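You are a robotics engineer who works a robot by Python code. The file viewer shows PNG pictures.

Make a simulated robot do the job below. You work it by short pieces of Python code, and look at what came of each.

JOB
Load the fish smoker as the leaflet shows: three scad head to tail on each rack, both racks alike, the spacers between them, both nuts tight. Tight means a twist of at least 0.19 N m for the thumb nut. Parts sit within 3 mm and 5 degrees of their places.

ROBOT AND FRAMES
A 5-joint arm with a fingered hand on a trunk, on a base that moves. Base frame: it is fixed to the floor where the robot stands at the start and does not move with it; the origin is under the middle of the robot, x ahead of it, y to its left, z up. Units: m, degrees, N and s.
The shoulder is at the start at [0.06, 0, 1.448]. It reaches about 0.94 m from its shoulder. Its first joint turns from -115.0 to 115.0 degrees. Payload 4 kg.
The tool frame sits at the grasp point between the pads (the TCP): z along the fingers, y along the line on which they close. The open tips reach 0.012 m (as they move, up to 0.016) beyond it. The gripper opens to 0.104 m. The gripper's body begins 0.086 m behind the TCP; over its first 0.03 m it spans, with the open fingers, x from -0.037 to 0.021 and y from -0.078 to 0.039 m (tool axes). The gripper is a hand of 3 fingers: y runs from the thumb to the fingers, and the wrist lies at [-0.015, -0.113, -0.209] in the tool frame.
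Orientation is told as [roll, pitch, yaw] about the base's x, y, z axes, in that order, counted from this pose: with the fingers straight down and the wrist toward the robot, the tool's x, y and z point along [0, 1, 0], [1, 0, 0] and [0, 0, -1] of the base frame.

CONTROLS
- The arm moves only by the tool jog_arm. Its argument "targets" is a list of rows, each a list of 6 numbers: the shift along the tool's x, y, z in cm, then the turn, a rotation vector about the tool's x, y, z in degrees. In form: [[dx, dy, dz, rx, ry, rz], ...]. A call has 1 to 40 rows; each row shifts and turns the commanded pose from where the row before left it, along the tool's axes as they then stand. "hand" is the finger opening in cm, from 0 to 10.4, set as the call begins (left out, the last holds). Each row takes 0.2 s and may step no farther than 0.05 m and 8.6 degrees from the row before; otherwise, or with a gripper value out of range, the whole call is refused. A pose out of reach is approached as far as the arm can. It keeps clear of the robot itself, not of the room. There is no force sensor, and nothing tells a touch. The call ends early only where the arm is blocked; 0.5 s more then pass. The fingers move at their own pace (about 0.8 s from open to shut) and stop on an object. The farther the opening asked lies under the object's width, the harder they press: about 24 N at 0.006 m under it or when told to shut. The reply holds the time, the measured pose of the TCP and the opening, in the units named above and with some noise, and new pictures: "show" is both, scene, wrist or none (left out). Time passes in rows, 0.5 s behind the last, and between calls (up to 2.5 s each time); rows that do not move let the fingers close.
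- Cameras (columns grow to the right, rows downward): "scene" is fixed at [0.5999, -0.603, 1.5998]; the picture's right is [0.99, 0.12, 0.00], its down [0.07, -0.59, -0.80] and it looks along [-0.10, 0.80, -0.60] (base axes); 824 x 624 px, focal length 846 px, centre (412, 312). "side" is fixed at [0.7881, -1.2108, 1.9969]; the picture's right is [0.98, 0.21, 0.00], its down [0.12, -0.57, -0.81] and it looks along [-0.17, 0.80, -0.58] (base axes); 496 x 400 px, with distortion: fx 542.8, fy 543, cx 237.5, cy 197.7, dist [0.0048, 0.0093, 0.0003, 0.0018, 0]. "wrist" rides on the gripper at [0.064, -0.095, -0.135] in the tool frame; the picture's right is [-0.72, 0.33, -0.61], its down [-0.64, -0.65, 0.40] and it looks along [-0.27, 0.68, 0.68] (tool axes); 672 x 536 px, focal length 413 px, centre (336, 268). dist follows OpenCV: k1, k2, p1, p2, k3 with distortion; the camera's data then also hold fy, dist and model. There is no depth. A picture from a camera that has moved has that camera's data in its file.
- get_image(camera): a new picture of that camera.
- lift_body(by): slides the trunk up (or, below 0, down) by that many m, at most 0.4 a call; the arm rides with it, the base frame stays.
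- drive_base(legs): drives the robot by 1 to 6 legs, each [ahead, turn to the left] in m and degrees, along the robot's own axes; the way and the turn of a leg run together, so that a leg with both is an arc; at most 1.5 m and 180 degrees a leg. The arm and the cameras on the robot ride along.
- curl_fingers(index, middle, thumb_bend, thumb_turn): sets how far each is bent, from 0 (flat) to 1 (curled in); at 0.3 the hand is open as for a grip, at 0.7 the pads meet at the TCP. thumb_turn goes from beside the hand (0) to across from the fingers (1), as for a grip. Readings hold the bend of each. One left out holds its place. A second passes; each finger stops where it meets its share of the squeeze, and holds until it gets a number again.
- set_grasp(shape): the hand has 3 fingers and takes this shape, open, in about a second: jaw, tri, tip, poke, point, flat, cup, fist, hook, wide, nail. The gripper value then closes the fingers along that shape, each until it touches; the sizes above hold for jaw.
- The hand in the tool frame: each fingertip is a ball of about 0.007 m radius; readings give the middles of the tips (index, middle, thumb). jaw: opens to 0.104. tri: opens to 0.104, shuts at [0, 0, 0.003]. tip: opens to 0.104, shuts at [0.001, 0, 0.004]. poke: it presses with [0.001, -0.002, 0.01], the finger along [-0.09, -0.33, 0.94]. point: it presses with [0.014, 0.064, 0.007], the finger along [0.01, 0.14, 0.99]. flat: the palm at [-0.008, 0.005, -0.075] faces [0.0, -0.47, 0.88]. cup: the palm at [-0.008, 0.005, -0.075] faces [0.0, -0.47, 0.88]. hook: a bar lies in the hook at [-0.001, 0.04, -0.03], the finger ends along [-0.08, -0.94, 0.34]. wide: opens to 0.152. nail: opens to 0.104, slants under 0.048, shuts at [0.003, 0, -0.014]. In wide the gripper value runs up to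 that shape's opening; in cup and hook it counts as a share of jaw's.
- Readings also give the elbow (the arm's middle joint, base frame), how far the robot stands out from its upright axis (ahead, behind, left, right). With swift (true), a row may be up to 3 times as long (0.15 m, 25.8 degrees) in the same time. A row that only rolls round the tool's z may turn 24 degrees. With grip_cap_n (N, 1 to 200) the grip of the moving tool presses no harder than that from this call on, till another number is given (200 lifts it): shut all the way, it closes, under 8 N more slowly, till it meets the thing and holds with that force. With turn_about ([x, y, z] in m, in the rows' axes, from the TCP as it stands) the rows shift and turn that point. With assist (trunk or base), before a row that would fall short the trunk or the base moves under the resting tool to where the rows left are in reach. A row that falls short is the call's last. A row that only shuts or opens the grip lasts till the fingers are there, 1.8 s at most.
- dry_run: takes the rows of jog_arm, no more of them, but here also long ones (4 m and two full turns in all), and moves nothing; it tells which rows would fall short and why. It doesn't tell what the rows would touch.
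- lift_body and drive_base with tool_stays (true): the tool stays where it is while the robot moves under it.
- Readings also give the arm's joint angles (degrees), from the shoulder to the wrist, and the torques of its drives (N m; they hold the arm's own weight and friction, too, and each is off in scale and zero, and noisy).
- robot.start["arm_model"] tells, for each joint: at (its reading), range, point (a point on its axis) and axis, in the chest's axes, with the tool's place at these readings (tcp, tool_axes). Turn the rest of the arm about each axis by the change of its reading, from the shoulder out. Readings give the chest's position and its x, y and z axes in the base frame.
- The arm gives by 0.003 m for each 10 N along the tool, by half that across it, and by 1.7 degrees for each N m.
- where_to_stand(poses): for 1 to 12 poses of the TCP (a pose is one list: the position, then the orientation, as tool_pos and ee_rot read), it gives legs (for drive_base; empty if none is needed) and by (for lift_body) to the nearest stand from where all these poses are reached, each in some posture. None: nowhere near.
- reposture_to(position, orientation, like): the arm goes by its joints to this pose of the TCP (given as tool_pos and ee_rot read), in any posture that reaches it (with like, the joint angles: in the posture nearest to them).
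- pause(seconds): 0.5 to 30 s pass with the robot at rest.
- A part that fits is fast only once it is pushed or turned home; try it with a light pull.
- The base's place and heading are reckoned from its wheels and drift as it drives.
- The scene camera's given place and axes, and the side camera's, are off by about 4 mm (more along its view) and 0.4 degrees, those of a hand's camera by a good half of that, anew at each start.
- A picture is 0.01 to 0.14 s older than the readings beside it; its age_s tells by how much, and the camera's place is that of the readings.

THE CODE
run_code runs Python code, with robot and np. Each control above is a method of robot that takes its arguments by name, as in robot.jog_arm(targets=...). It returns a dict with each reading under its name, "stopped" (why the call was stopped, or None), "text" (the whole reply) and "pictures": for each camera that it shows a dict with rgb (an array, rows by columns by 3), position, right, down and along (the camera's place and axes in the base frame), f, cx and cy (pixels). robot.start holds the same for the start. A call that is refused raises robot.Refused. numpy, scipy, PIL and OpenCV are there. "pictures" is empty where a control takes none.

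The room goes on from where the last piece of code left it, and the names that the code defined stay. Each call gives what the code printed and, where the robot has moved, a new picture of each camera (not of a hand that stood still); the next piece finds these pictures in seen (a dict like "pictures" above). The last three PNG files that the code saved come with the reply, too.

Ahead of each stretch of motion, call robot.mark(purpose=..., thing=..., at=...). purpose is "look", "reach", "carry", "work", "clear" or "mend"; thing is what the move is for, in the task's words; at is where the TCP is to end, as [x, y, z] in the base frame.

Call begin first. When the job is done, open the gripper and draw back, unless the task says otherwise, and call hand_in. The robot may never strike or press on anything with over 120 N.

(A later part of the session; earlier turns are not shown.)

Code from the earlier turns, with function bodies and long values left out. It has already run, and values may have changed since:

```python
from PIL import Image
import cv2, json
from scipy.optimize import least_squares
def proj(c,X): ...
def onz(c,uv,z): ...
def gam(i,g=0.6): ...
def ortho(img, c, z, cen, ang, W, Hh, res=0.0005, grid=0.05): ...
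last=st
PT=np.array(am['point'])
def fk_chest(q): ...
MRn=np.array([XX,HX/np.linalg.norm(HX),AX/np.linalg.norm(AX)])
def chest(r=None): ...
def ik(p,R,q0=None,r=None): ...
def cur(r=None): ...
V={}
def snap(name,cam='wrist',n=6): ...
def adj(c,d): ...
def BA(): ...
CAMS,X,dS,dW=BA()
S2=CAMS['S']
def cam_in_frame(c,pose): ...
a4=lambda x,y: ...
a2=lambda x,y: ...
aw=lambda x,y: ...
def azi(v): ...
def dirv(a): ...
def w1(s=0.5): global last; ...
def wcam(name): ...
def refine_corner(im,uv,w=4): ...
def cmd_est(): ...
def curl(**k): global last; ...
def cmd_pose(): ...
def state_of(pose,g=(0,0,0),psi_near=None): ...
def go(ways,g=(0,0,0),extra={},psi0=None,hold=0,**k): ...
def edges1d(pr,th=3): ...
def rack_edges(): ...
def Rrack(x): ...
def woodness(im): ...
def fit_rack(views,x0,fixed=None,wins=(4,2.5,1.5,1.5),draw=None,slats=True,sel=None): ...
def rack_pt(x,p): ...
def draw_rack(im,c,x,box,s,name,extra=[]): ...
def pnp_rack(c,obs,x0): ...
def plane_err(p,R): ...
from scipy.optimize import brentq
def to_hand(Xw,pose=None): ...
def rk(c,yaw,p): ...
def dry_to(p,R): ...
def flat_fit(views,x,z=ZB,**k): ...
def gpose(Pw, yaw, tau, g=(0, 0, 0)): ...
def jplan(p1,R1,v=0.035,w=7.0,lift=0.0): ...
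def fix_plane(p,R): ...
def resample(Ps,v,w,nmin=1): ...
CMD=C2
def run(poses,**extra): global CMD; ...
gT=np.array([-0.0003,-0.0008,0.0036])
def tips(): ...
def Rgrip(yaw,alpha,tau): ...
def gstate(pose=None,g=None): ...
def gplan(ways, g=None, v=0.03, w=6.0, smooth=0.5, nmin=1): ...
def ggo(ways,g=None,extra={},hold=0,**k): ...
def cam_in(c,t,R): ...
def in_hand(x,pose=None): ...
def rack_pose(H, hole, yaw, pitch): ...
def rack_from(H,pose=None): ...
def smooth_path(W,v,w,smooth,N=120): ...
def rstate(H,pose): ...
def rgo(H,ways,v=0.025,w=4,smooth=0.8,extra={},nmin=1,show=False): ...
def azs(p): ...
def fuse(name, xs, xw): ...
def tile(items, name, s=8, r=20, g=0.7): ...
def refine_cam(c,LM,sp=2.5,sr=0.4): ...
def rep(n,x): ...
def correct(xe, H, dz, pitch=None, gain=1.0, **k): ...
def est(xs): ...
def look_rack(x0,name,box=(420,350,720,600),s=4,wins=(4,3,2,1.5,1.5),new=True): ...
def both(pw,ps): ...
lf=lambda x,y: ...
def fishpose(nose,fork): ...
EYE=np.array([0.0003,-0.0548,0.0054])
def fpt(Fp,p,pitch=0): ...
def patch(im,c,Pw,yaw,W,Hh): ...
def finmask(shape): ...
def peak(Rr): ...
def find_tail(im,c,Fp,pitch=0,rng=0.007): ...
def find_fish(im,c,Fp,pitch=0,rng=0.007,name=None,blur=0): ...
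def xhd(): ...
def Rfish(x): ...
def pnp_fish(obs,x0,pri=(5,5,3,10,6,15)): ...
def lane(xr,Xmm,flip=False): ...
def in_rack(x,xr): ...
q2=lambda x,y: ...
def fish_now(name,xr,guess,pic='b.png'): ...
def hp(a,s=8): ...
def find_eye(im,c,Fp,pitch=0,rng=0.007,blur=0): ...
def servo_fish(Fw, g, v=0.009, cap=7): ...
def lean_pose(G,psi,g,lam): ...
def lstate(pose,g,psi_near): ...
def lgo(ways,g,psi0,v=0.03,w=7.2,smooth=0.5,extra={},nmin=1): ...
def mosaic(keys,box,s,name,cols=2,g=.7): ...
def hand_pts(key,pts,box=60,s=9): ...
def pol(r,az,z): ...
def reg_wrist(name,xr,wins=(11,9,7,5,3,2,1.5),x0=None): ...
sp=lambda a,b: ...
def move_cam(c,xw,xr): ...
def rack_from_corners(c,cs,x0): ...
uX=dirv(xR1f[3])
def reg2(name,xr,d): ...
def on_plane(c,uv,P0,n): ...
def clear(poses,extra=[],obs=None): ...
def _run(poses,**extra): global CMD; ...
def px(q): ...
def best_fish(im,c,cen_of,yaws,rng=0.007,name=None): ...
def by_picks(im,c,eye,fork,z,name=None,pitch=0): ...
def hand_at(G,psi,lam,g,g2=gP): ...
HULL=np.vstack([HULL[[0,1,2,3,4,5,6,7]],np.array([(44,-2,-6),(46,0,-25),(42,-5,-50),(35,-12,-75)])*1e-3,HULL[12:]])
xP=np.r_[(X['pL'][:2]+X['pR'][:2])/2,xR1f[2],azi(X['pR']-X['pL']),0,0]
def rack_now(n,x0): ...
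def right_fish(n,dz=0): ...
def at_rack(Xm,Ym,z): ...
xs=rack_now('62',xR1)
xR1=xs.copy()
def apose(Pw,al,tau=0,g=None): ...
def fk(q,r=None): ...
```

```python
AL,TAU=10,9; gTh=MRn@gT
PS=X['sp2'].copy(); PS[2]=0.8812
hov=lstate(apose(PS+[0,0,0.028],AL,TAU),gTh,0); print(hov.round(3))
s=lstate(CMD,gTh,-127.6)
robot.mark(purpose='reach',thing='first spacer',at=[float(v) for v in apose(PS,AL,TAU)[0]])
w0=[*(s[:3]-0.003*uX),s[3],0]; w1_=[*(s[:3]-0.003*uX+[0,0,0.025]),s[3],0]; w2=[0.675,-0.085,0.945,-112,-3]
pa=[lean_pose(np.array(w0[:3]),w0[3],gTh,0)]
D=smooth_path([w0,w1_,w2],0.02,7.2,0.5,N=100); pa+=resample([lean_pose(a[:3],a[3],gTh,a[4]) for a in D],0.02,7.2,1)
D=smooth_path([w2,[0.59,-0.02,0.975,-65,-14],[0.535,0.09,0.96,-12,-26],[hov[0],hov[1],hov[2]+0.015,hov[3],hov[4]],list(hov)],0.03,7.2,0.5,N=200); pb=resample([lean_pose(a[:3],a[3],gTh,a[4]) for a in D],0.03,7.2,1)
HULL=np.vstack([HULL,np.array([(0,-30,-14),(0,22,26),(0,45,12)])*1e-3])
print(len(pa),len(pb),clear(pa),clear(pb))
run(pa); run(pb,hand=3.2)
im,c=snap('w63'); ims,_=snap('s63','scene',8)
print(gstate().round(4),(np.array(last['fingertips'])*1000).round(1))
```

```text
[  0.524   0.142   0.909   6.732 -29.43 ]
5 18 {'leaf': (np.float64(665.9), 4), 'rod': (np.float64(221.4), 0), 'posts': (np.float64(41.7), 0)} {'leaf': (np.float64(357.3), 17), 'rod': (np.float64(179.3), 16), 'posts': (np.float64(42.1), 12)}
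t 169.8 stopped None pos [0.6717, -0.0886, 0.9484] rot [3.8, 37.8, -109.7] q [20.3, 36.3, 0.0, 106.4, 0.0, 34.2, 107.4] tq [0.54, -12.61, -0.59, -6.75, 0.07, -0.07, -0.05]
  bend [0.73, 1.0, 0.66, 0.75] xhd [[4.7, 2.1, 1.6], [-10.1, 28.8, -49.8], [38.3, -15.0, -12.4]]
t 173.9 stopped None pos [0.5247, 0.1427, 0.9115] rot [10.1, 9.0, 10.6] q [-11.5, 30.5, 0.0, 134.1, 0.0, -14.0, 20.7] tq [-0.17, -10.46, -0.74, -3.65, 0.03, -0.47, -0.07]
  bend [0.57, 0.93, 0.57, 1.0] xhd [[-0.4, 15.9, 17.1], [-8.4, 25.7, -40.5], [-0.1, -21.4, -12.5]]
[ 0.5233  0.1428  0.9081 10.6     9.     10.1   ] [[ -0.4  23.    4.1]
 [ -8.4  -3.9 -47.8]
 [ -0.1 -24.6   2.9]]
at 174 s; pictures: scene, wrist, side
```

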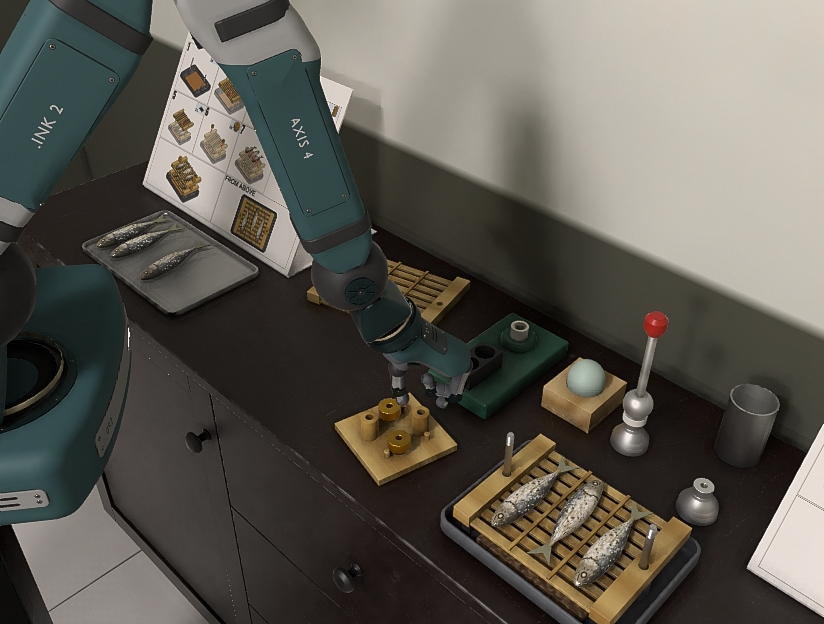

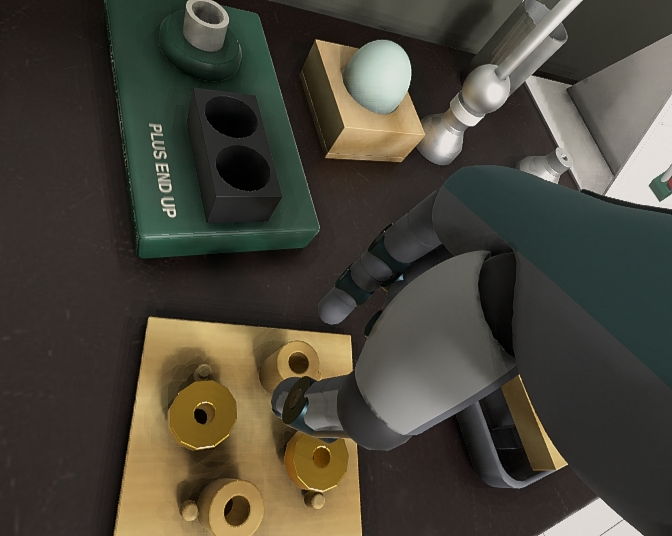

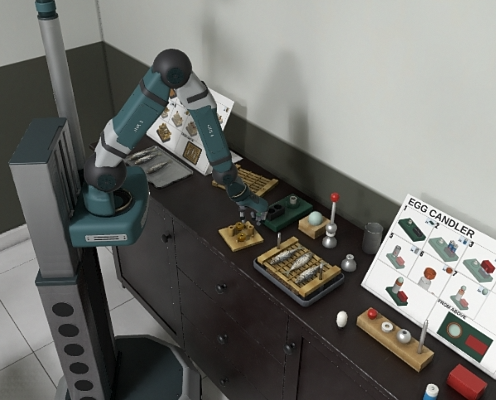

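```python
xR1=rack_now('63',xR1); ims=V['s63'][0]
for Xm,fl in((-50,False),(0,True),(50,False)):
    Fz=find_fish(ims,S2,lane(xR1,Xm,fl),blur=2,rng=0.005); print('   vs rack',in_rack(np.r_[Fz[0],Fz[1],0,0],xR1)[:2],'vs posts',in_rack(np.r_[Fz[0],Fz[1],0,0],xP)[:2])
def overlay(im,c,box,s,curves,name=None,g=.75):
    I=np.array(Image.fromarray(gam(im,g)).crop(box).resize((int((box[2]-box[0])*s),int((box[3]-box[1])*s)),Image.LANCZOS))
    for Pw,col in curves:
        u=(proj(c,np.array(Pw))-box[:2])*s; cv2.polylines(I,[np.round((u-.5)*16).astype(np.int32)],True,col,1,cv2.LINE_AA,4)
    if name: Image.fromarray(I).save(name)
    return I
def ring(P,r,n=(0,0,1)):
    n=np.array(n,float); n/=np.linalg.norm(n); a=np.cross(n,[0.3,1,0.1]); a/=np.linalg.norm(a); b=np.cross(n,a)
    return [np.asarray(P)+r*(a*np.cos(t)+b*np.sin(t)) for t in np.linspace(0,2*np.pi,40)]
RED,CY=(255,0,0),(0,255,255)
def balls(c,T=None): return [(ring(t,0.007,np.array(c['position'])-t),CY) for t in (tips() if T is None else T)[[0,2]]]
cv=[(ring(X[k],r),RED) for k,rs in(('sp1',(0.01,0.0045)),('sp2',(0.01,0.0045)),('n1',(0.0135,0.004)),('n2',(0.0135,0.004))) for r in rs]
cw=wcam('w63'); overlay(V['w63'][0],cw,(150,270,390,536),4.5,cv+balls(cw),'a.png'); overlay(ims,S2,(345,365,465,470),10,cv+balls(S2),'b.png')
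```

```text
rack fit n [186] med 0.12
rack vs posts [0.76 0.21] 0.32
fish [0.6592 0.0288 0.8916] 50.14 scores 0.74 0.9 len 105.7 of 105.9
   vs rack (array([-51. ,   0.6,   0. ]), np.float64(-2.7)) vs posts (array([-50.3,   0.6,  -0.2]), np.float64(-2.3))
fish [ 0.7027 -0.0027  0.8918] -123.86 scores 0.29 0.91 len 109.4 of 105.9
   vs rack (array([ 2.6,  1.8, -0. ]), np.float64(3.3)) vs posts (array([3.4, 2.1, 0. ]), np.float64(3.7))
fish [ 0.739  -0.0314  0.892 ] 55.44 scores 0.73 0.92 len 105.7 of 105.9
   vs rack (array([48.9,  0.8,  0. ]), np.float64(2.6)) vs posts (array([49.7,  1.3,  0.2]), np.float64(3.0))
at 174 s; pictures: a.png, b.png
```

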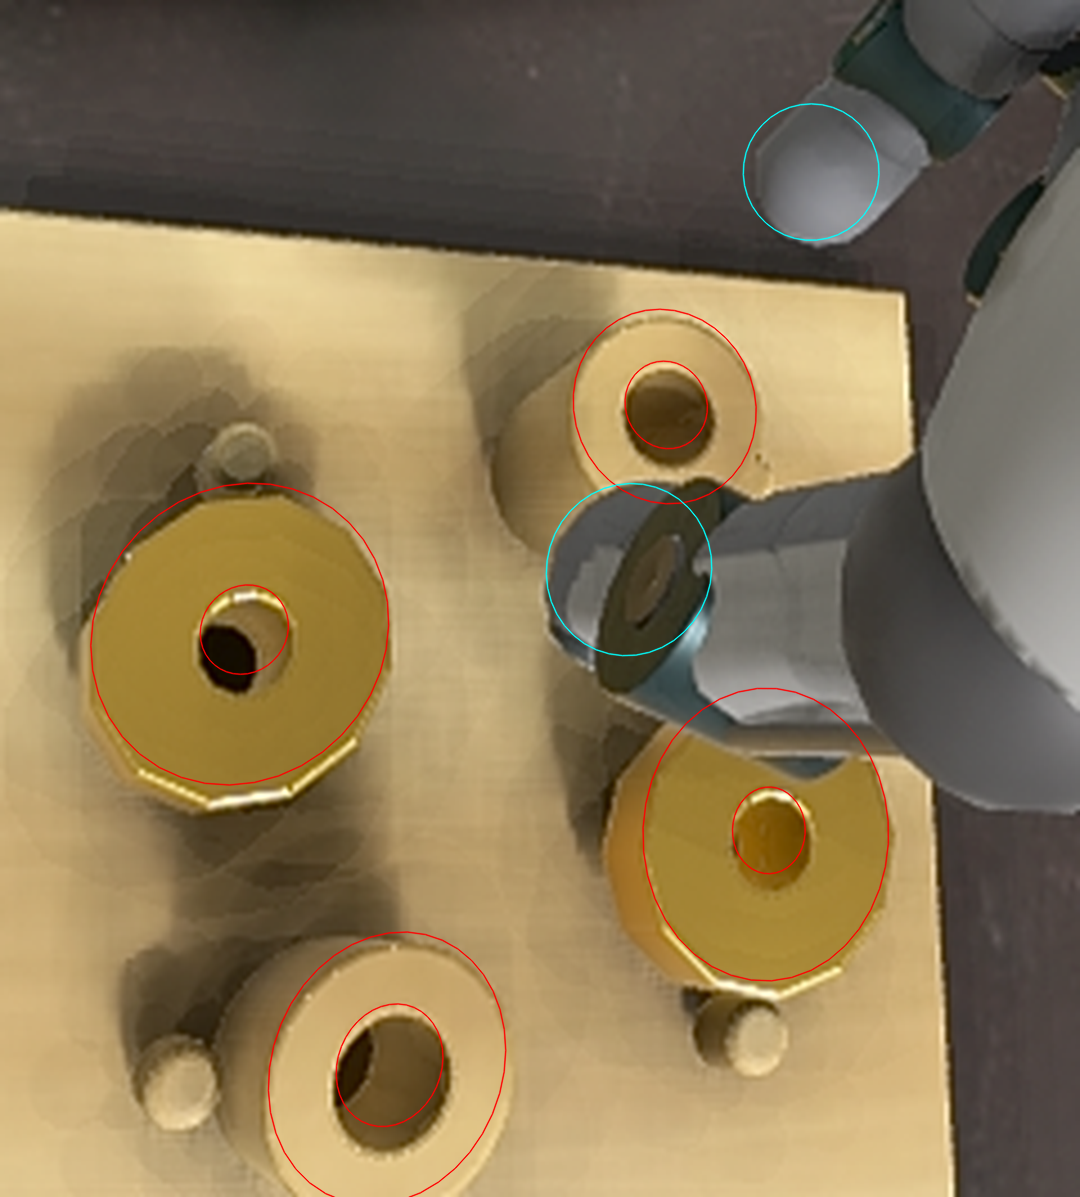

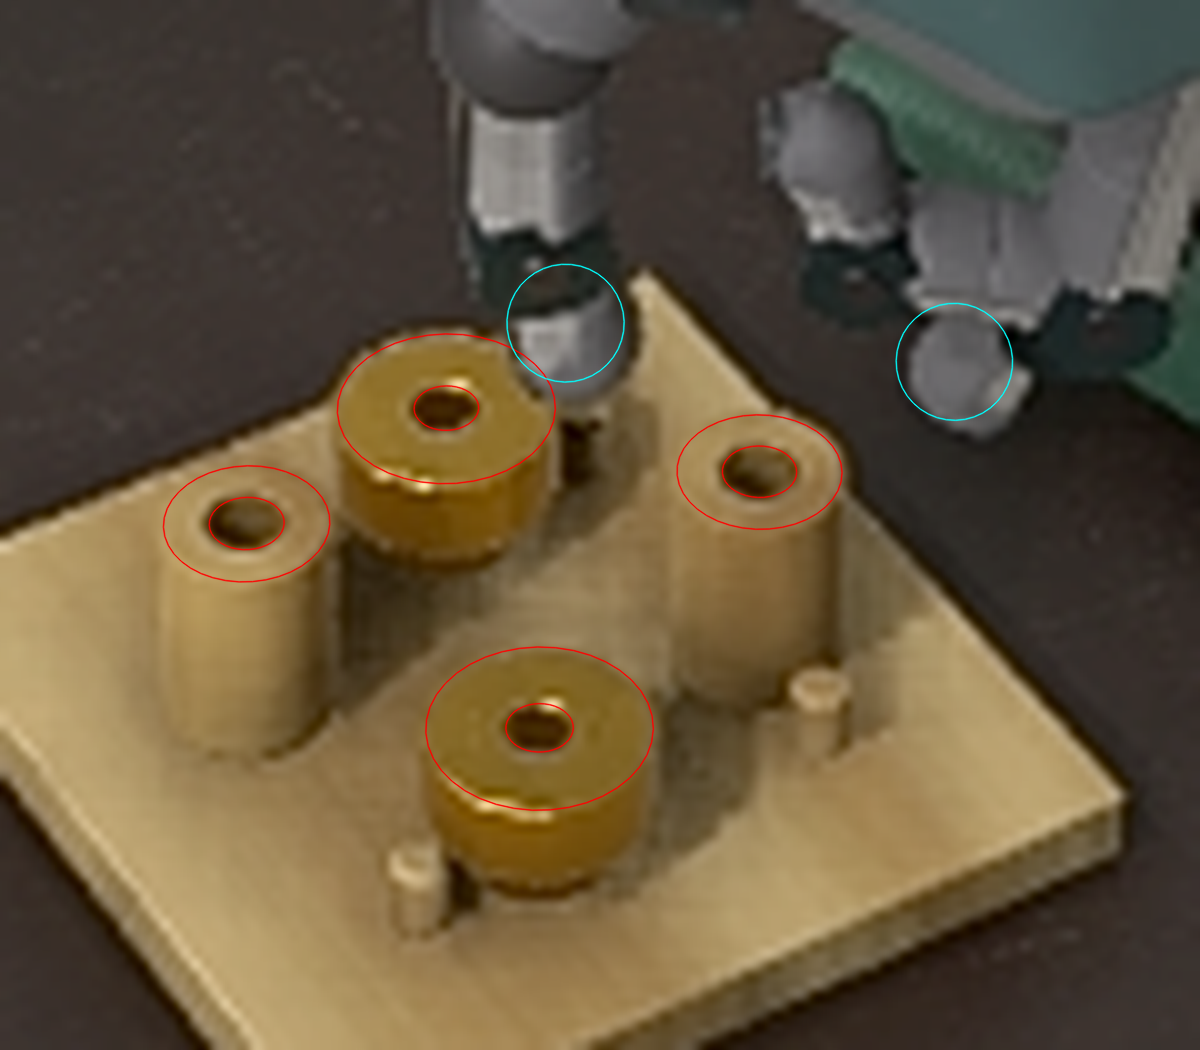

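```python
Fz=find_fish(ims,S2,lane(xR1,-0.5,True),blur=2,rng=0.003,name='b.png'); print('   vs rack',in_rack(np.r_[Fz[0],Fz[1],0,0],xR1)[:2])
o_,f_=ortho(ims,S2,0.8918,xR1[:2],xR1[3],0.22,0.17,res=0.0002); o_=gam(o_,.8).copy()
for Xm in(-50,0,50): cv2.line(o_,(int(550+Xm*5),int(425-65.5*5)),(int(550+Xm*5),int(425+65.5*5)),(255,0,0),1)
Image.fromarray(o_).save('a.png')
```

```text
fish [ 0.7027 -0.0025  0.8918] -123.94 scores 0.29 0.88 len 109.3 of 105.9
   vs rack (array([ 2.5,  2. , -0. ]), np.float64(3.3))
at 174 s; pictures: b.png, a.png
```

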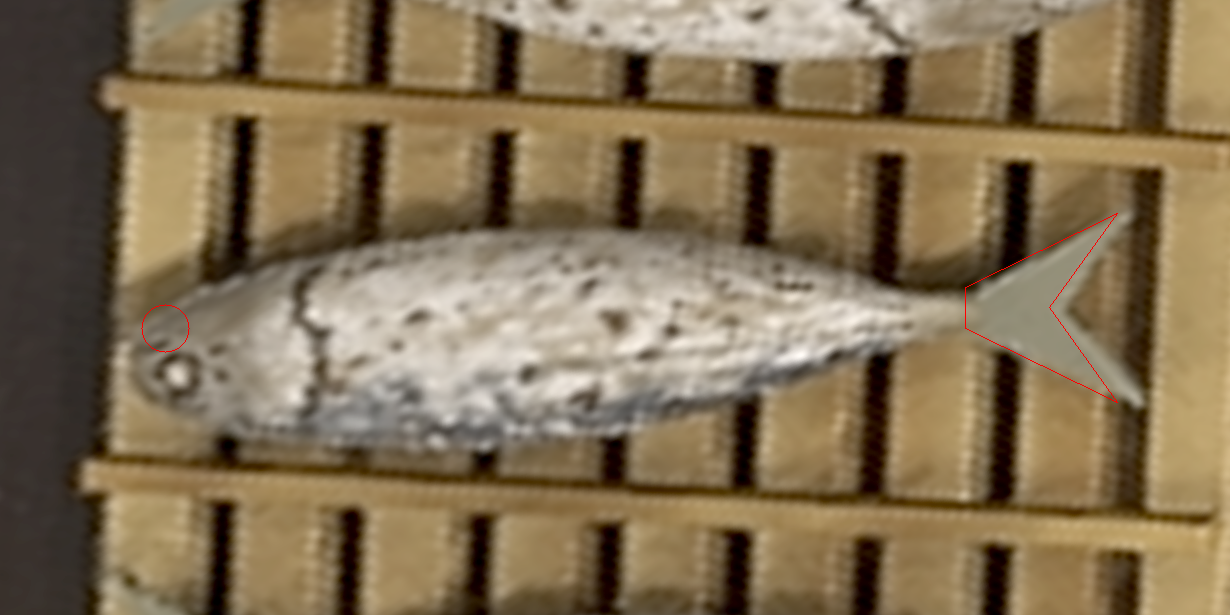

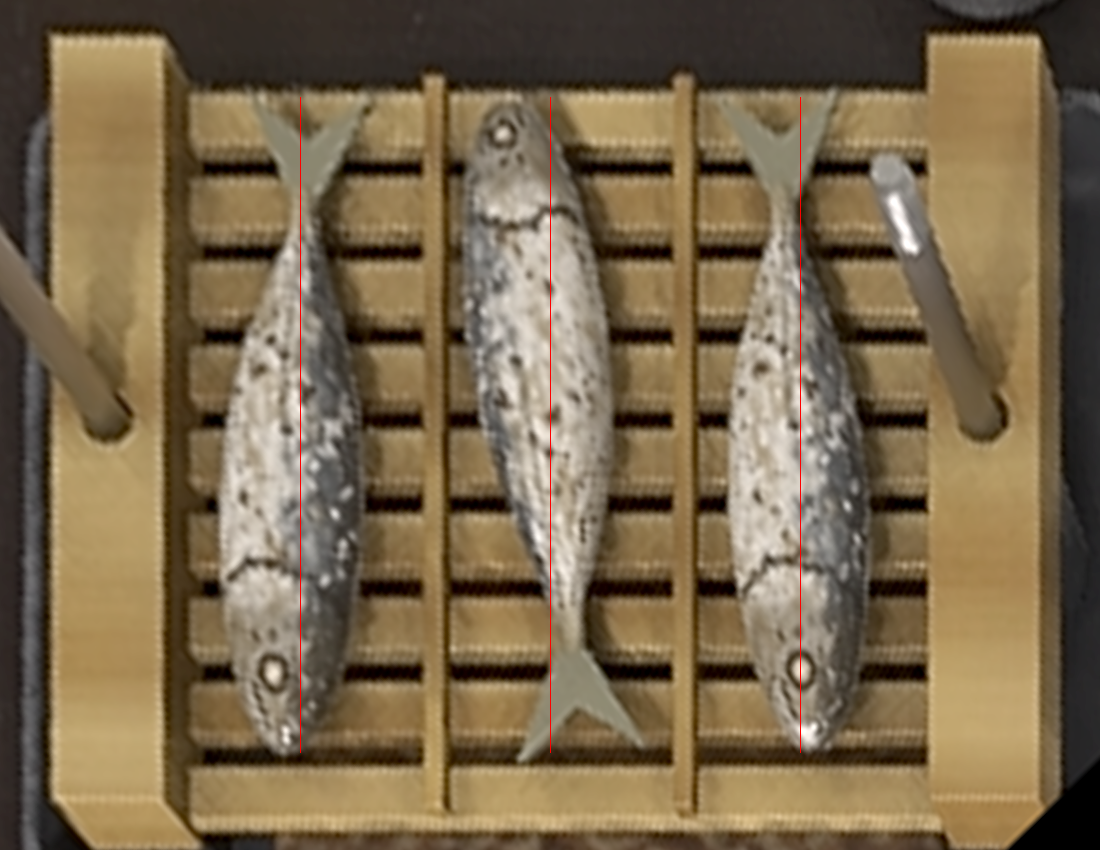

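```python
e_=proj(S2,f_(502,132)); k_=proj(S2,f_(577,712))
a=onz(S2,e_,0.8918+0.0054); b=onz(S2,k_,0.8918); yaw=azi(b-a)
FM=find_fish(ims,S2,(b-dirv(yaw)*0.0563,yaw),blur=2,rng=0.002,name='b.png'); print('   vs rack',in_rack(np.r_[FM[0],FM[1],0,0],xR1)[:2])
for k in ('s53','s55','s56','s57','s59'):
    print(k, proj(S2,fpt(FM,EYE,0)).round(1))
mosaic(['s53','s56','s57','s59'],(560,460,680,540),5.5,'a.png')
```

```text
fish [ 0.6991 -0.0022  0.8918] -120.77 scores 0.71 0.93 len 106.3 of 105.9
   vs rack (array([-0.6,  0. ,  0. ]), np.float64(6.4))
s53 [595.2 483.7]
s55 [595.2 483.7]
s56 [595.2 483.7]
s57 [595.2 483.7]
s59 [595.2 483.7]
at 174 s; pictures: b.png, a.png
```

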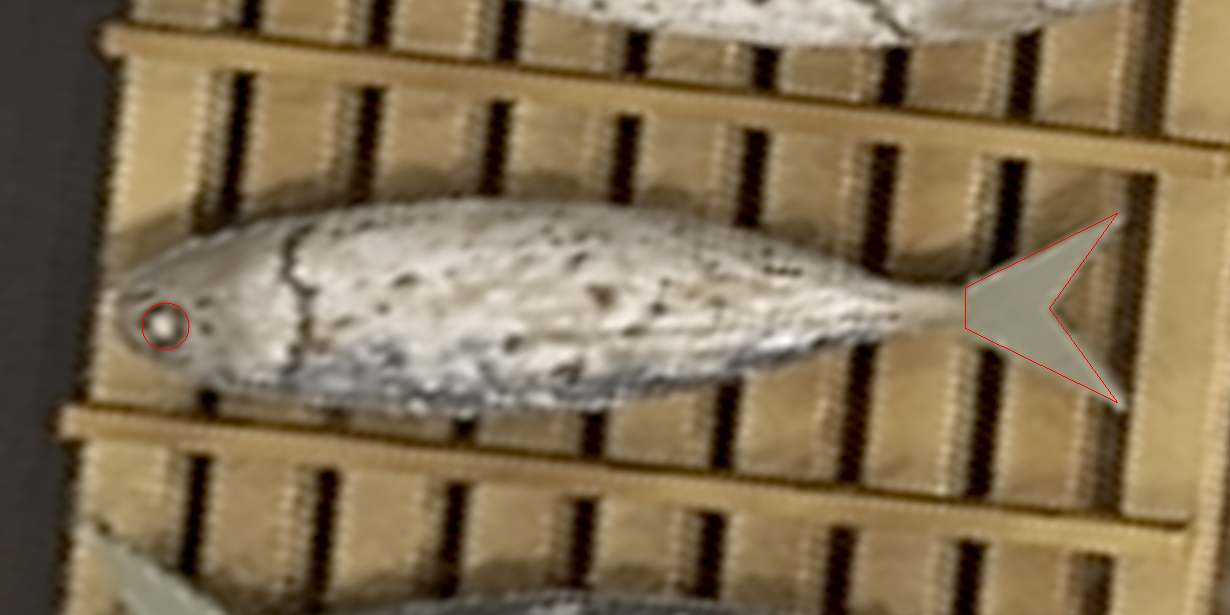

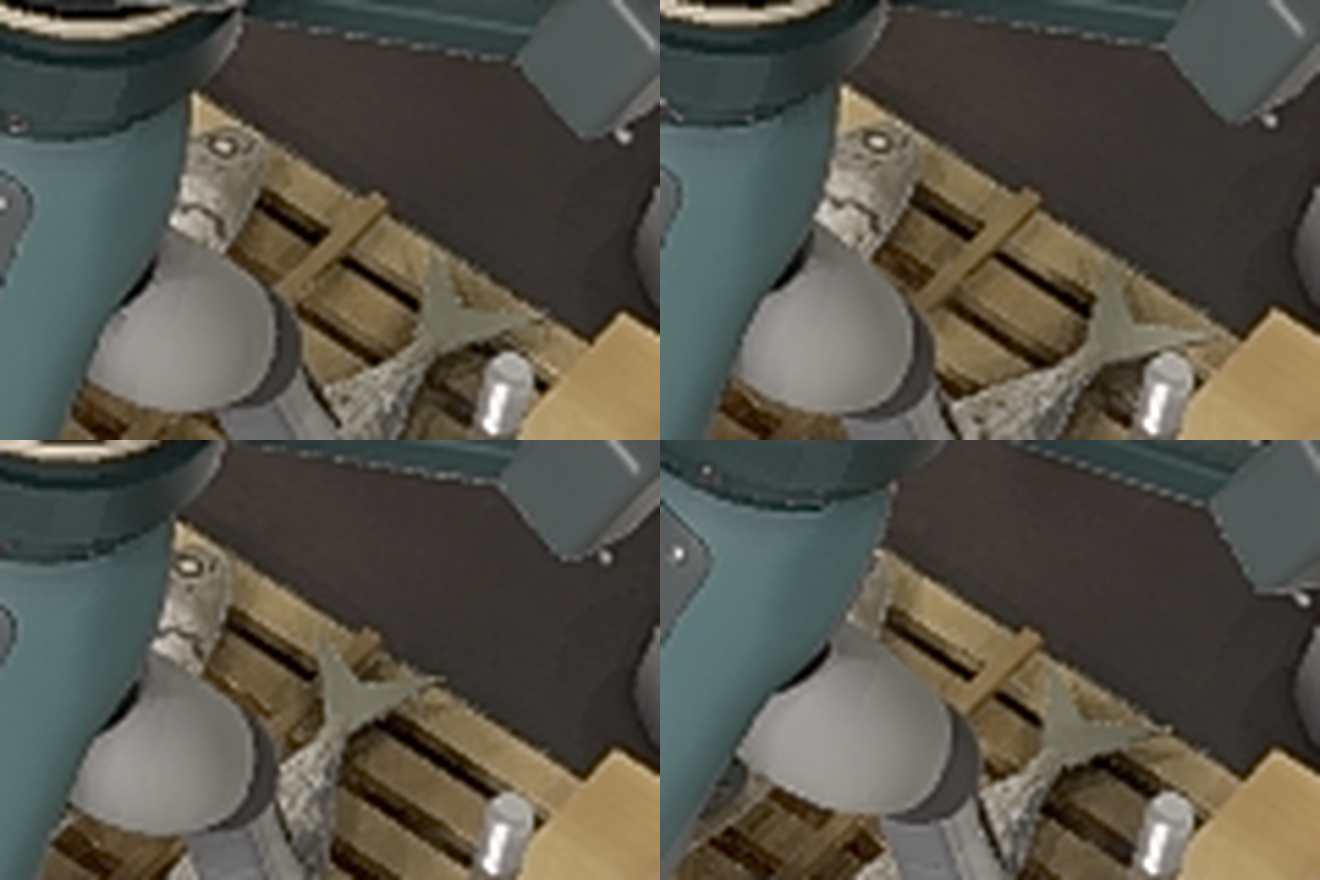

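```python
def ago(ways,g=None,extra={},hold=0,v=0.03,w=7.2,smooth=0.5,start=None,check=None):
    # ways: [x,y,z,alpha,tau] of the tool point g
    g=gT if g is None else g; s=gstate(CMD,g); s=[*s[:3],s[5],s[4]]
    D=smooth_path([s]+[list(a) for a in ways],v,w,smooth,N=150); poses=resample([apose(a[:3],a[3],a[4],g) for a in D],v,w,1)
    if check is not None: print(len(poses),clear(poses,check)); return poses
    r=run(poses+[poses[-1]]*hold,**extra); print('  gstate',gstate(None,g).round(4),'want',gstate(poses[-1],g).round(4),'w',r['width']); return r
def grip(cm,cap=None,n=1):
    ex=dict(hand=cm); 
    if cap: ex['grip_cap_n']=cap
    r=run([CMD]*n,**ex); print('  width',r['width'],(np.array(r['fingertips'])*1000).round(1).tolist()); return r
ago([[PS[0],PS[1]-0.0008,PS[2],AL,TAU]],v=0.012)
grip(0,8)
im,c=snap('w64'); ims,_=snap('s64','scene',8)
cv=[(ring(X[k],r),RED) for k,rs in(('sp2',(0.01,0.0048)),) for r in rs]
cw=wcam('w64'); overlay(V['w64'][0],cw,(230,270,390,430),7,cv+balls(cw),'a.png'); overlay(ims,S2,(385,375,465,455),12,cv+balls(S2),'b.png')
```

```text
t 175.0 stopped None pos [0.5242, 0.1415, 0.8843] rot [10.0, 9.1, 10.6] q [-11.5, 35.5, 0.0, 133.3, 0.0, -18.0, 20.6] tq [0.18, -11.19, -0.84, -3.35, 0.1, -0.6, -0.08]
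  bend [0.57, 0.93, 0.57, 1.0] xhd [[-0.4, 15.9, 17.1], [-8.4, 25.7, -40.5], [-0.1, -21.4, -12.5]]
  gstate [ 0.5228  0.1416  0.8809 10.6     9.1    10.    ] want [ 0.5235  0.1407  0.8812 10.6542  9.     10.    ] w 0.0335
t 176.5 stopped None pos [0.5243, 0.1416, 0.8843] rot [10.0, 9.1, 10.6] q [-11.5, 35.5, 0.0, 133.2, 0.0, -18.0, 20.6] tq [0.5, -10.66, -0.56, -3.24, 0.09, -0.39, -0.03]
  bend [0.64, 0.96, 0.63, 1.0] xhd [[0.0, 8.5, 11.9], [-9.3, 29.4, -43.6], [-0.2, -14.9, -7.3]]
  width 0.0159 [[0.0, 14.0, 4.4], [-9.3, -2.8, -52.5], [-0.2, -16.3, 3.1]]
at 176 s; pictures: scene, wrist, side, a.png, b.png
```

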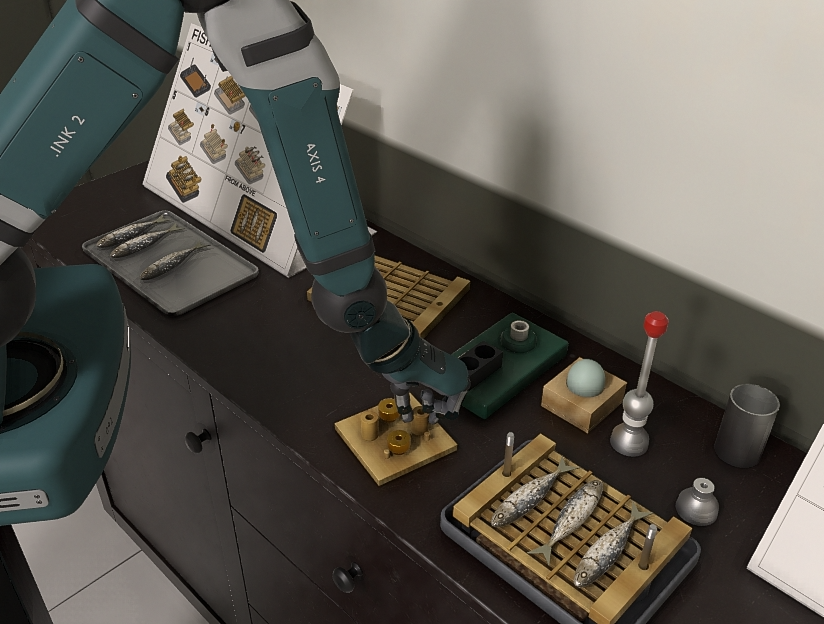

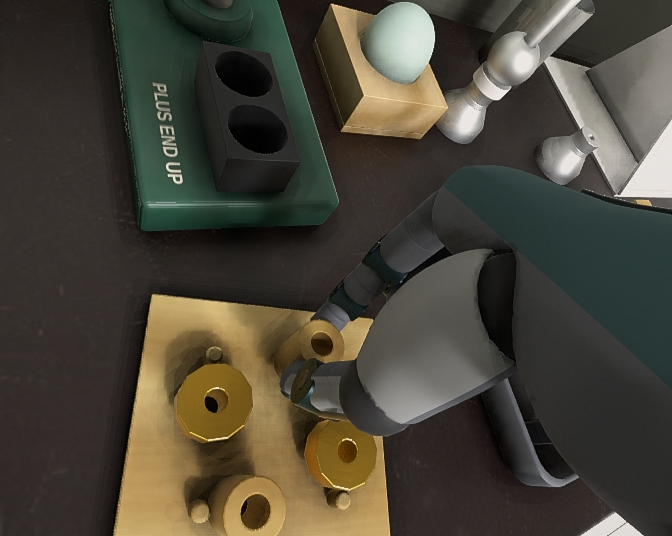

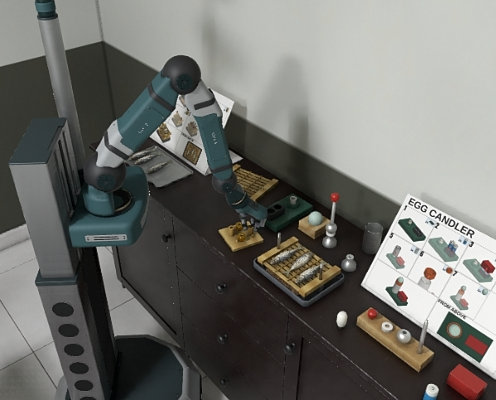

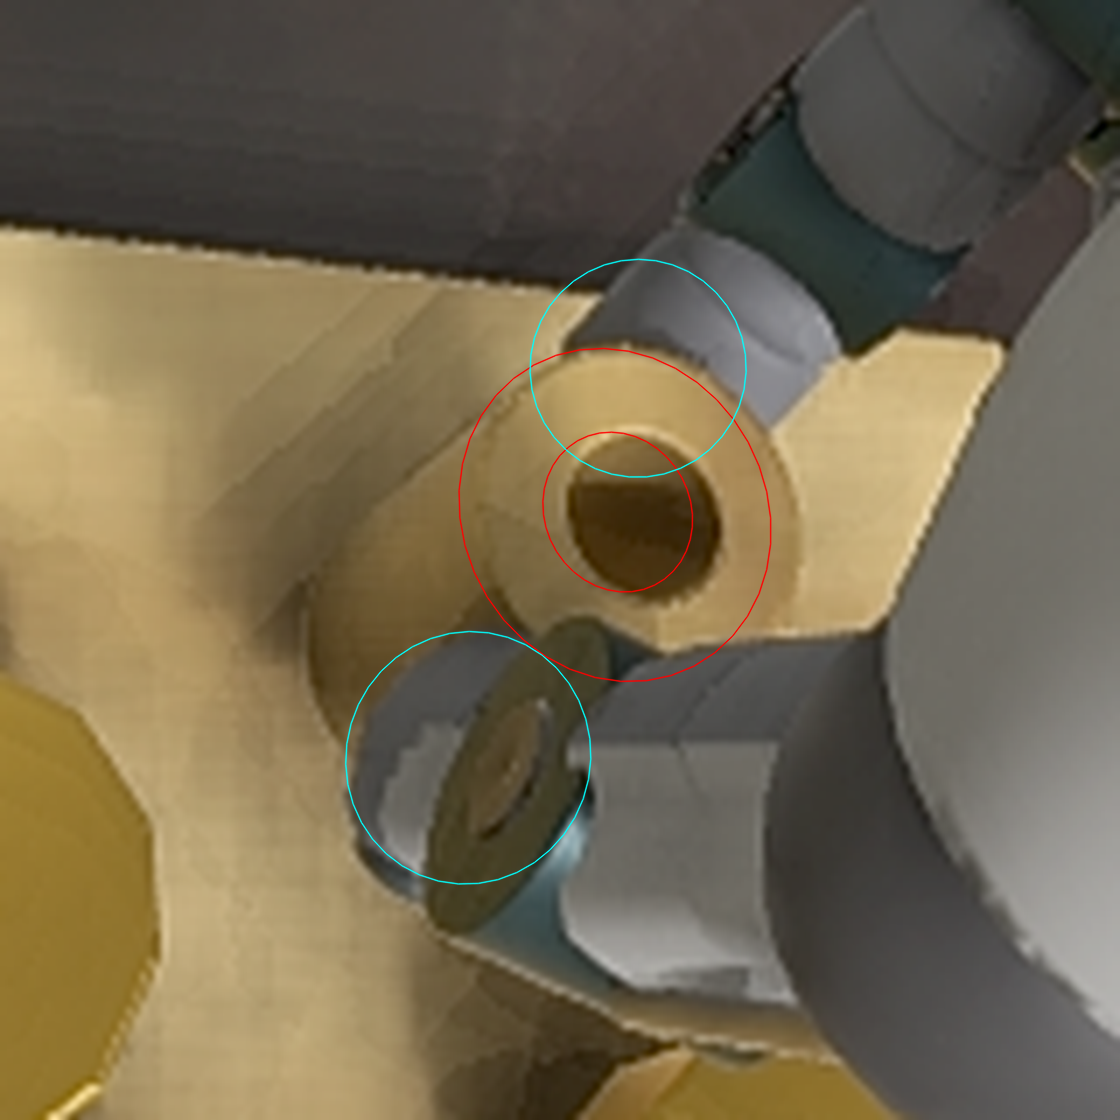

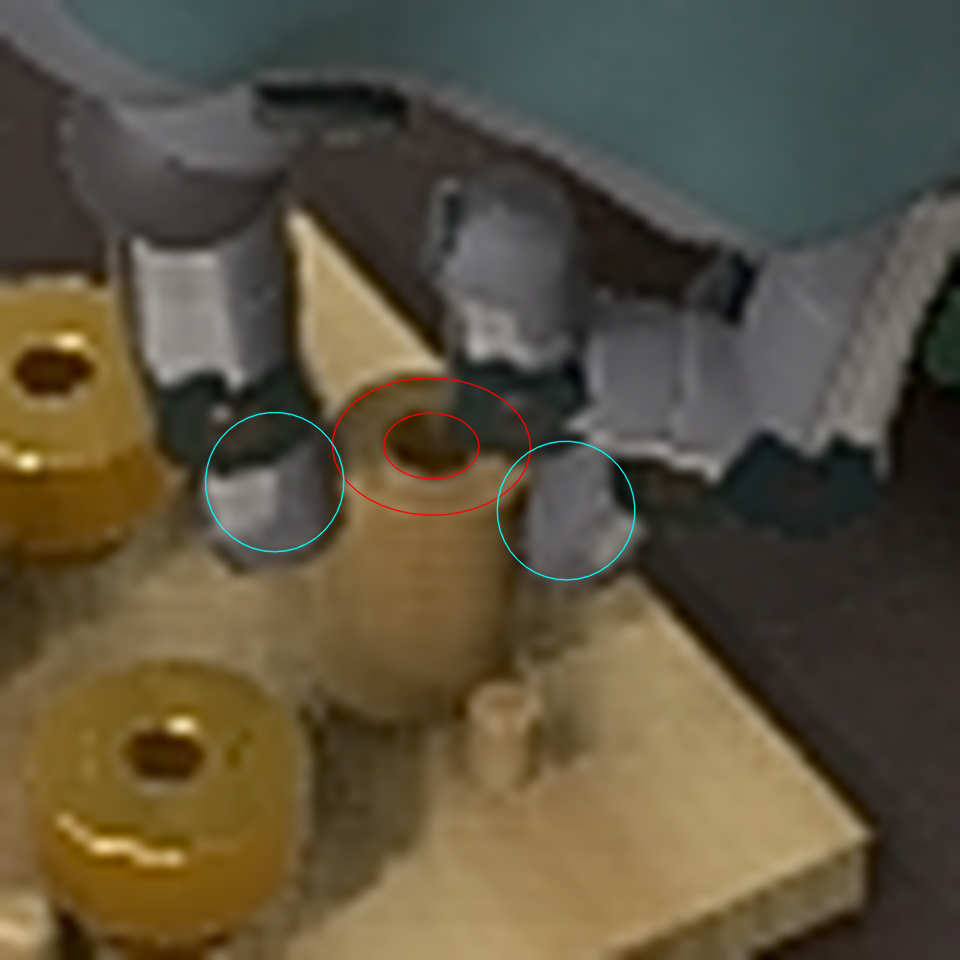

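```python
HT=np.array([(0,-24,5),(0,21,5),(0,0,11),(0,-36,-18),(0,-48,-45),(0,-55,-75),(0,-78,-100),(15,-35,-60),(-15,-35,-60),(0,35,-14),(0,48,-35),(-18,33,-30),(0,39,-86),(-37,0,-90),(21,0,-90),(90,-95,-135),(64,-120,-135),(-15,-150,-190)])*1e-3
HULL=HT@MRn.T
DZ=0.8809-0.8585   # pinch above the spacer's bottom
PU=rack_pt(xR1,(-30,38,0)); 
robot.mark(purpose='mend',thing='middle scad of the lower rack (6 degrees askew), with the spacer in hand',at=[float(PU[0]),float(PU[1]),0.916])
ways=[[PS[0]+0.002,PS[1],0.915,AL,TAU],[0.58,0.125,0.965,AL,TAU],[0.655,0.085,0.985,AL,TAU],[PU[0],PU[1],0.965,AL,TAU],[PU[0],PU[1],0.8943+0.014+DZ,AL,TAU]]
sp_pts=np.array([MRn@(gT+np.array([-0.17,0.156,0.97])*d) for d in (0.0,0.012,0.023)])
ago(ways,check=[sp_pts],v=0.025)
ago(ways,v=0.025)
im,c=snap('w65'); ims,_=snap('s65','scene',8)
p,R=cur(); G=p+R@gT; B=G-[0,0,DZ]
cv=[(ring(B+[0,0,0.03],0.01),RED),(ring(B+[0,0,0.03],0.0048),RED),(ring(B,0.01),RED)]
cw=wcam('w65'); overlay(im,cw,(230,270,390,430),7,cv,'a.png'); u,v=proj(S2,G); sb=(int(u-45),int(v-35),int(u+45),int(v+50)); overlay(ims,S2,sb,12,cv,'b.png'); print(sb)
```

```text
12 {'leaf': (np.float64(355.5), 0), 'rod': (np.float64(93.3), 6), 'posts': (np.float64(37.9), 11)}
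t 179.4 stopped None pos [0.7002, 0.0475, 0.9355] rot [10.0, 9.0, -6.3] q [5.7, 38.4, 0.0, 109.1, 0.0, 3.1, 20.4] tq [0.75, -13.36, -0.63, -6.42, 0.1, -0.66, -0.07]
  bend [0.64, 1.0, 0.63, 1.0] xhd [[1.3, 8.2, 10.7], [-8.9, 34.2, -47.0], [-0.2, -14.9, -7.3]]
  gstate [ 0.6989  0.048   0.9321 -6.3     9.     10.    ] want [ 0.6986  0.0459  0.9307 -6.4849  9.     10.    ] w 0.0151
(528, 421, 618, 506)
at 179 s; pictures: scene, wrist, side, a.png, b.png
```

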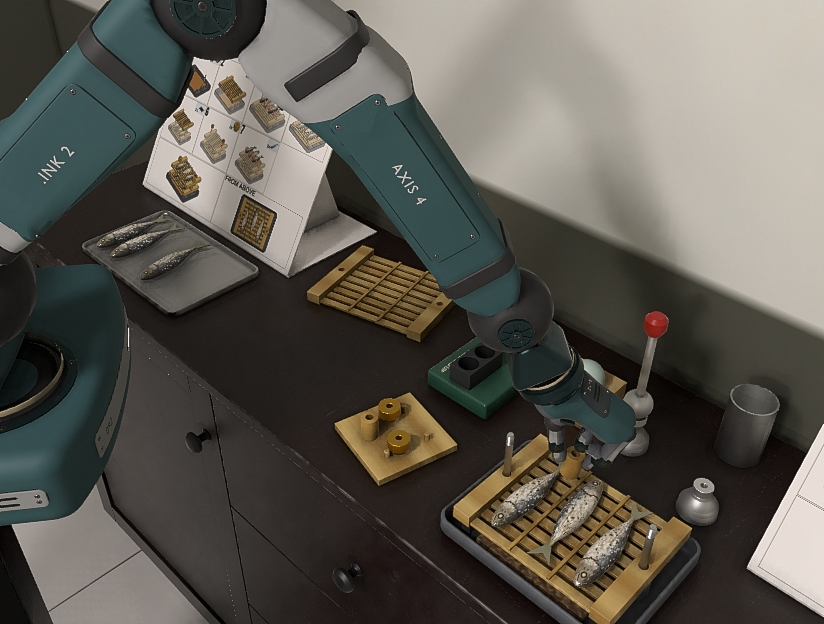

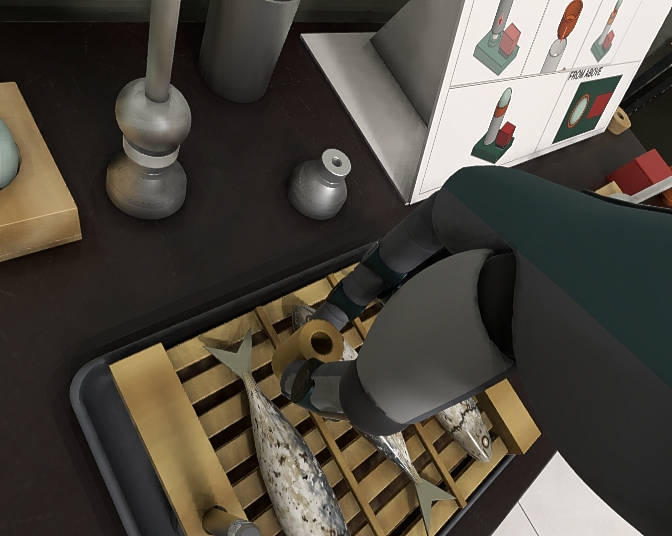

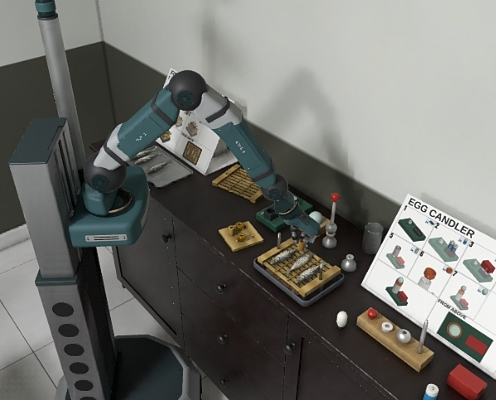

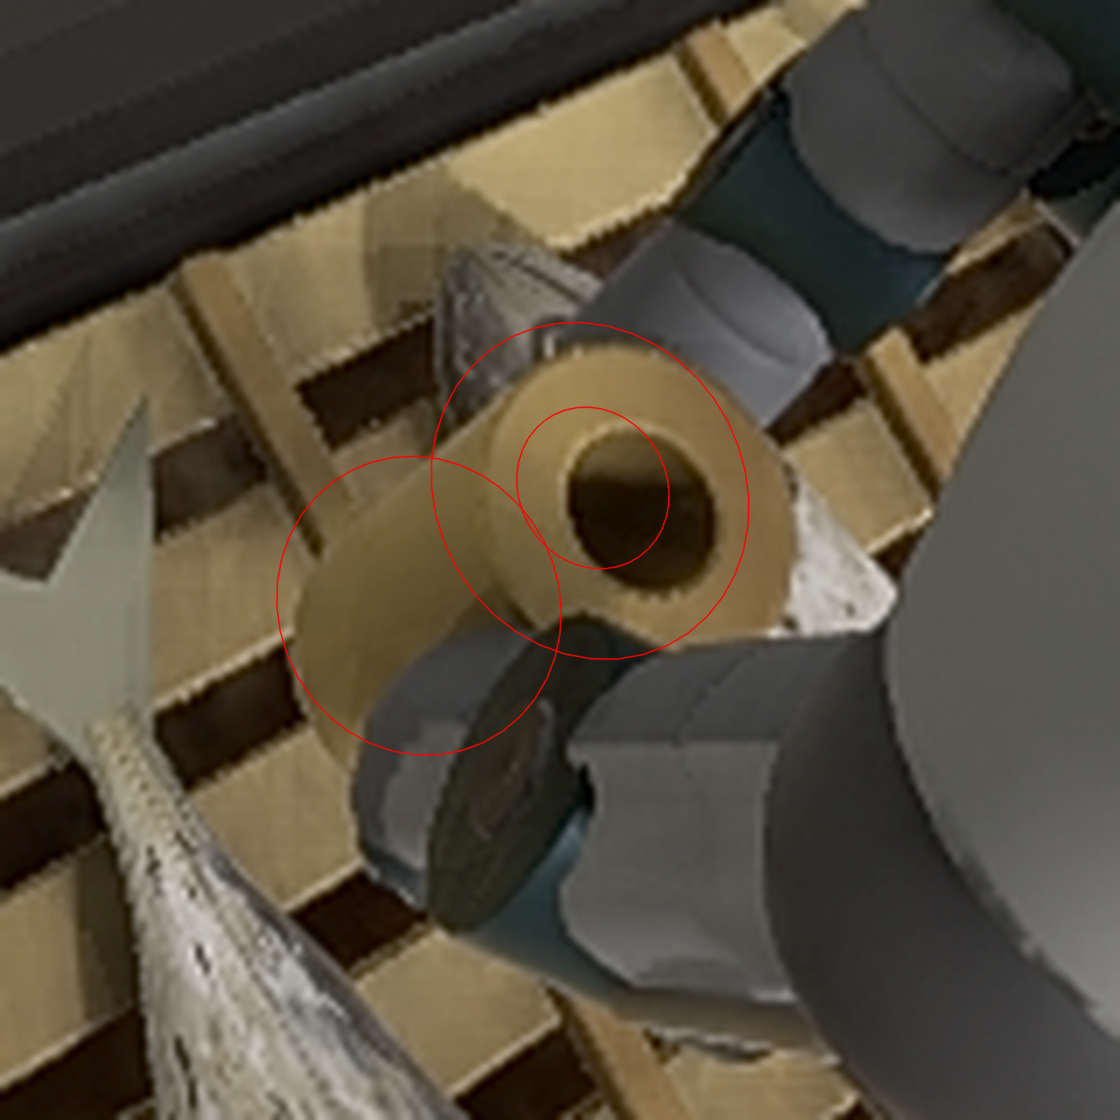

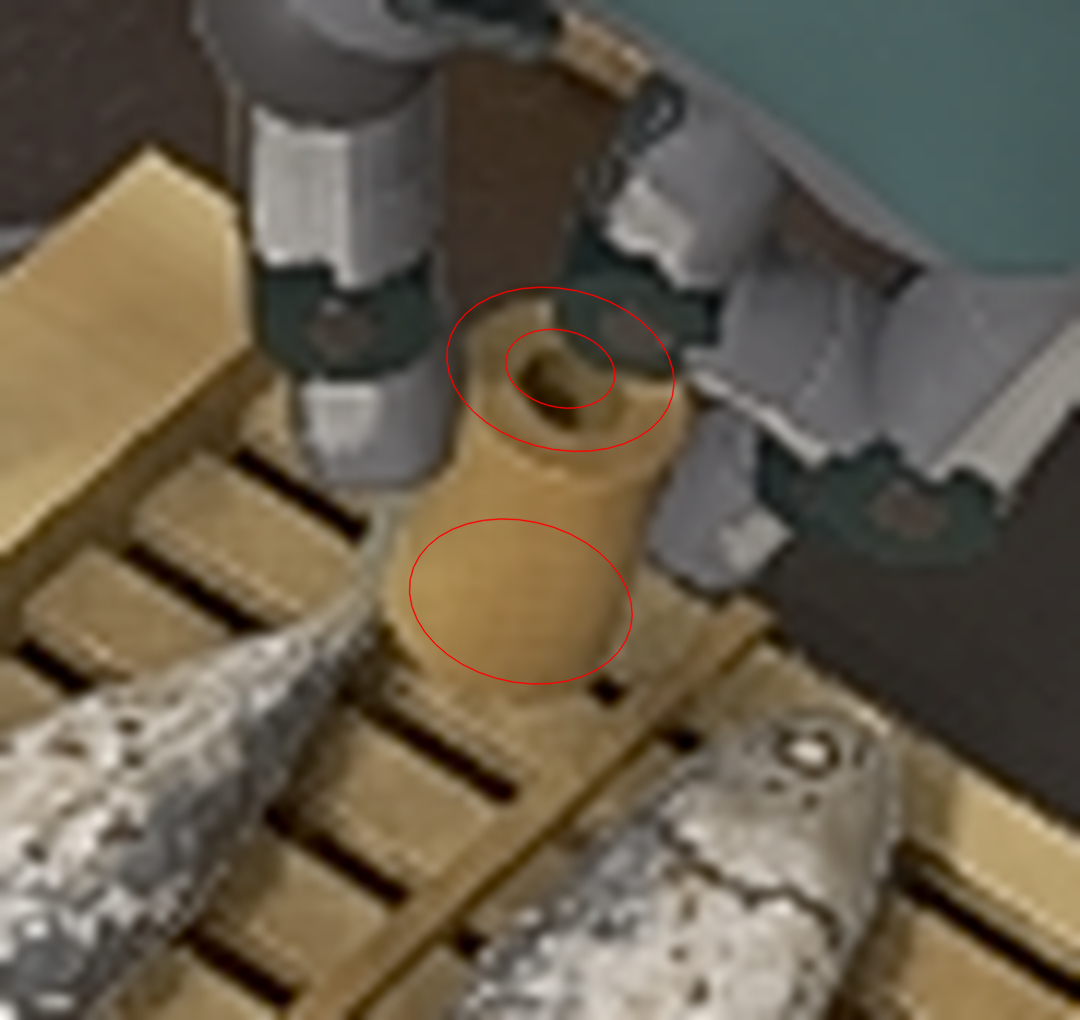

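```python
def ray(c,uv):
    o=np.array(c['position']); d=onz(c,np.array(uv,float),0.5)-o; return o,d/np.linalg.norm(d)
def fit_cyl(obs,B0,n0=(0,0,1),pri=(5,5,5,15,15)):
    # obs: (cam, kind, height, radius, [uv], sigma mm)
    def un(y): 
        n=np.array(n0,float)/n0[2]+[np.tan(np.radians(y[3])),np.tan(np.radians(y[4])),0]; return B0+y[:3]*1e-3,n/np.linalg.norm(n)
    def f(y):
        B,n=un(y); r=[]
        for c,kind,h,rad,U,sg in obs:
            for uv in U:
                o,d=ray(c,uv)
                if kind=='ring':
                    C=B+n*h; q=o+d*((C-o)@n)/(d@n)-C; e=np.linalg.norm(q)-rad; t=np.cross(n,q); m=np.cross(t,d); m/=np.linalg.norm(m); r.append(e*abs(m@q)/np.linalg.norm(q)*1000/sg)
                else:
                    m=np.cross(d,n); r.append((abs((B-o)@m)/np.linalg.norm(m)-rad)*1000/sg)
        return np.r_[r,y/np.array(pri)]
    s=least_squares(f,np.zeros(5),loss='soft_l1'); B,n=un(s.x); cov=np.linalg.inv(s.jac.T@s.jac)
    print('cyl rms',np.sqrt(np.mean(s.fun[:-5]**2)).round(2),'B',B.round(4),'tilt',np.degrees(n[:2]).round(1),'sd',np.sqrt(np.diag(cov)).round(2)); return B,n
def PK(pts,box,s): return [np.array(box[:2])+np.array(q)/s for q in pts]
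def cylcv(B,n,H=0.03,R=0.01,r=0.0048): return [(ring(B+n*H,R,n),RED),(ring(B+n*H,r,n),RED),(ring(B,R,n),RED)]
c0=wcam('w65'); xw=fit_rack([(im,c0)],xR1,wins=(7,5,3,2,1.5)); DSTD=xw-xR1; print((DSTD*[1e3,1e3,1e3,1,1,1]).round(2)); cw=move_cam(c0,xw,xR1)
wb=(230,270,390,430)
obs=[(cw,'ring',0.03,0.0048,PK([(568,500),(600,440),(640,427),(690,455),(717,520),(690,580),(650,592),(595,565)],wb,7),.3),
(cw,'ring',0.03,0.01,PK([(490,450),(520,385),(600,345),(680,360),(745,410),(790,490),(795,560),(770,625),(500,570)],wb,7),.4),
(cw,'side',0,0.01,PK([(480,415),(400,480),(350,530)],wb,7),.4),(cw,'ring',0,0.01,PK([(295,640),(303,700),(335,755),(315,575)],wb,7),.4),
(S2,'ring',0.03,0.01,PK([(470,360),(500,308),(690,400),(640,470),(560,470),(490,430)],sb,12),.8),(S2,'side',0,0.01,PK([(455,440),(420,505),(660,490),(630,590)],sb,12),.7),(S2,'ring',0,0.01,PK([(388,600),(420,665),(500,700),(580,675)],sb,12),.9)]
Bs,ns=fit_cyl(obs,B)
a=overlay(im,cw,wb,4.5,cylcv(Bs,ns)); b=overlay(ims,S2,sb,8.5,cylcv(Bs,ns)); Image.fromarray(np.hstack([a[:720],b[:720]])).save('a.png')
gB=R.T@(Bs-p); nB=R.T@ns; print('in tool',(gB*1000).round(1),nB.round(3),'on rack',((Bs-xR1[:3])@Rrack(xR1)*1000).round(1))
```

```text
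rack fit n [93] med 0.23
[-0.8  -2.31  0.48  0.17  0.71 -0.02]
Traceback (most recent call last):
  File "code4", line 18, in onz
    o,d=ray(c,uv); return o+d*(z-o[2])/d[2]
        ~~~^^^^^^
  File "code131", line 2, in ray
    o=np.array(c['position']); d=onz(c,np.array(uv,float),0.5)-o; return o,d/np.linalg.norm(d)
                                 ~~~^^^^^^^^^^^^^^^^^^^^^^^^^^
  File "code4", line 18, in onz
    o,d=ray(c,uv); return o+d*(z-o[2])/d[2]
        ~~~^^^^^^
  File "code131", line 2, in ray
    o=np.array(c['position']); d=onz(c,np.array(uv,float),0.5)-o; return o,d/np.linalg.norm(d)
                                 ~~~^^^^^^^^^^^^^^^^^^^^^^^^^^
RecursionError: maximum recursion depth exceeded
at 179 s; pictures: none, as the robot has not moved
```

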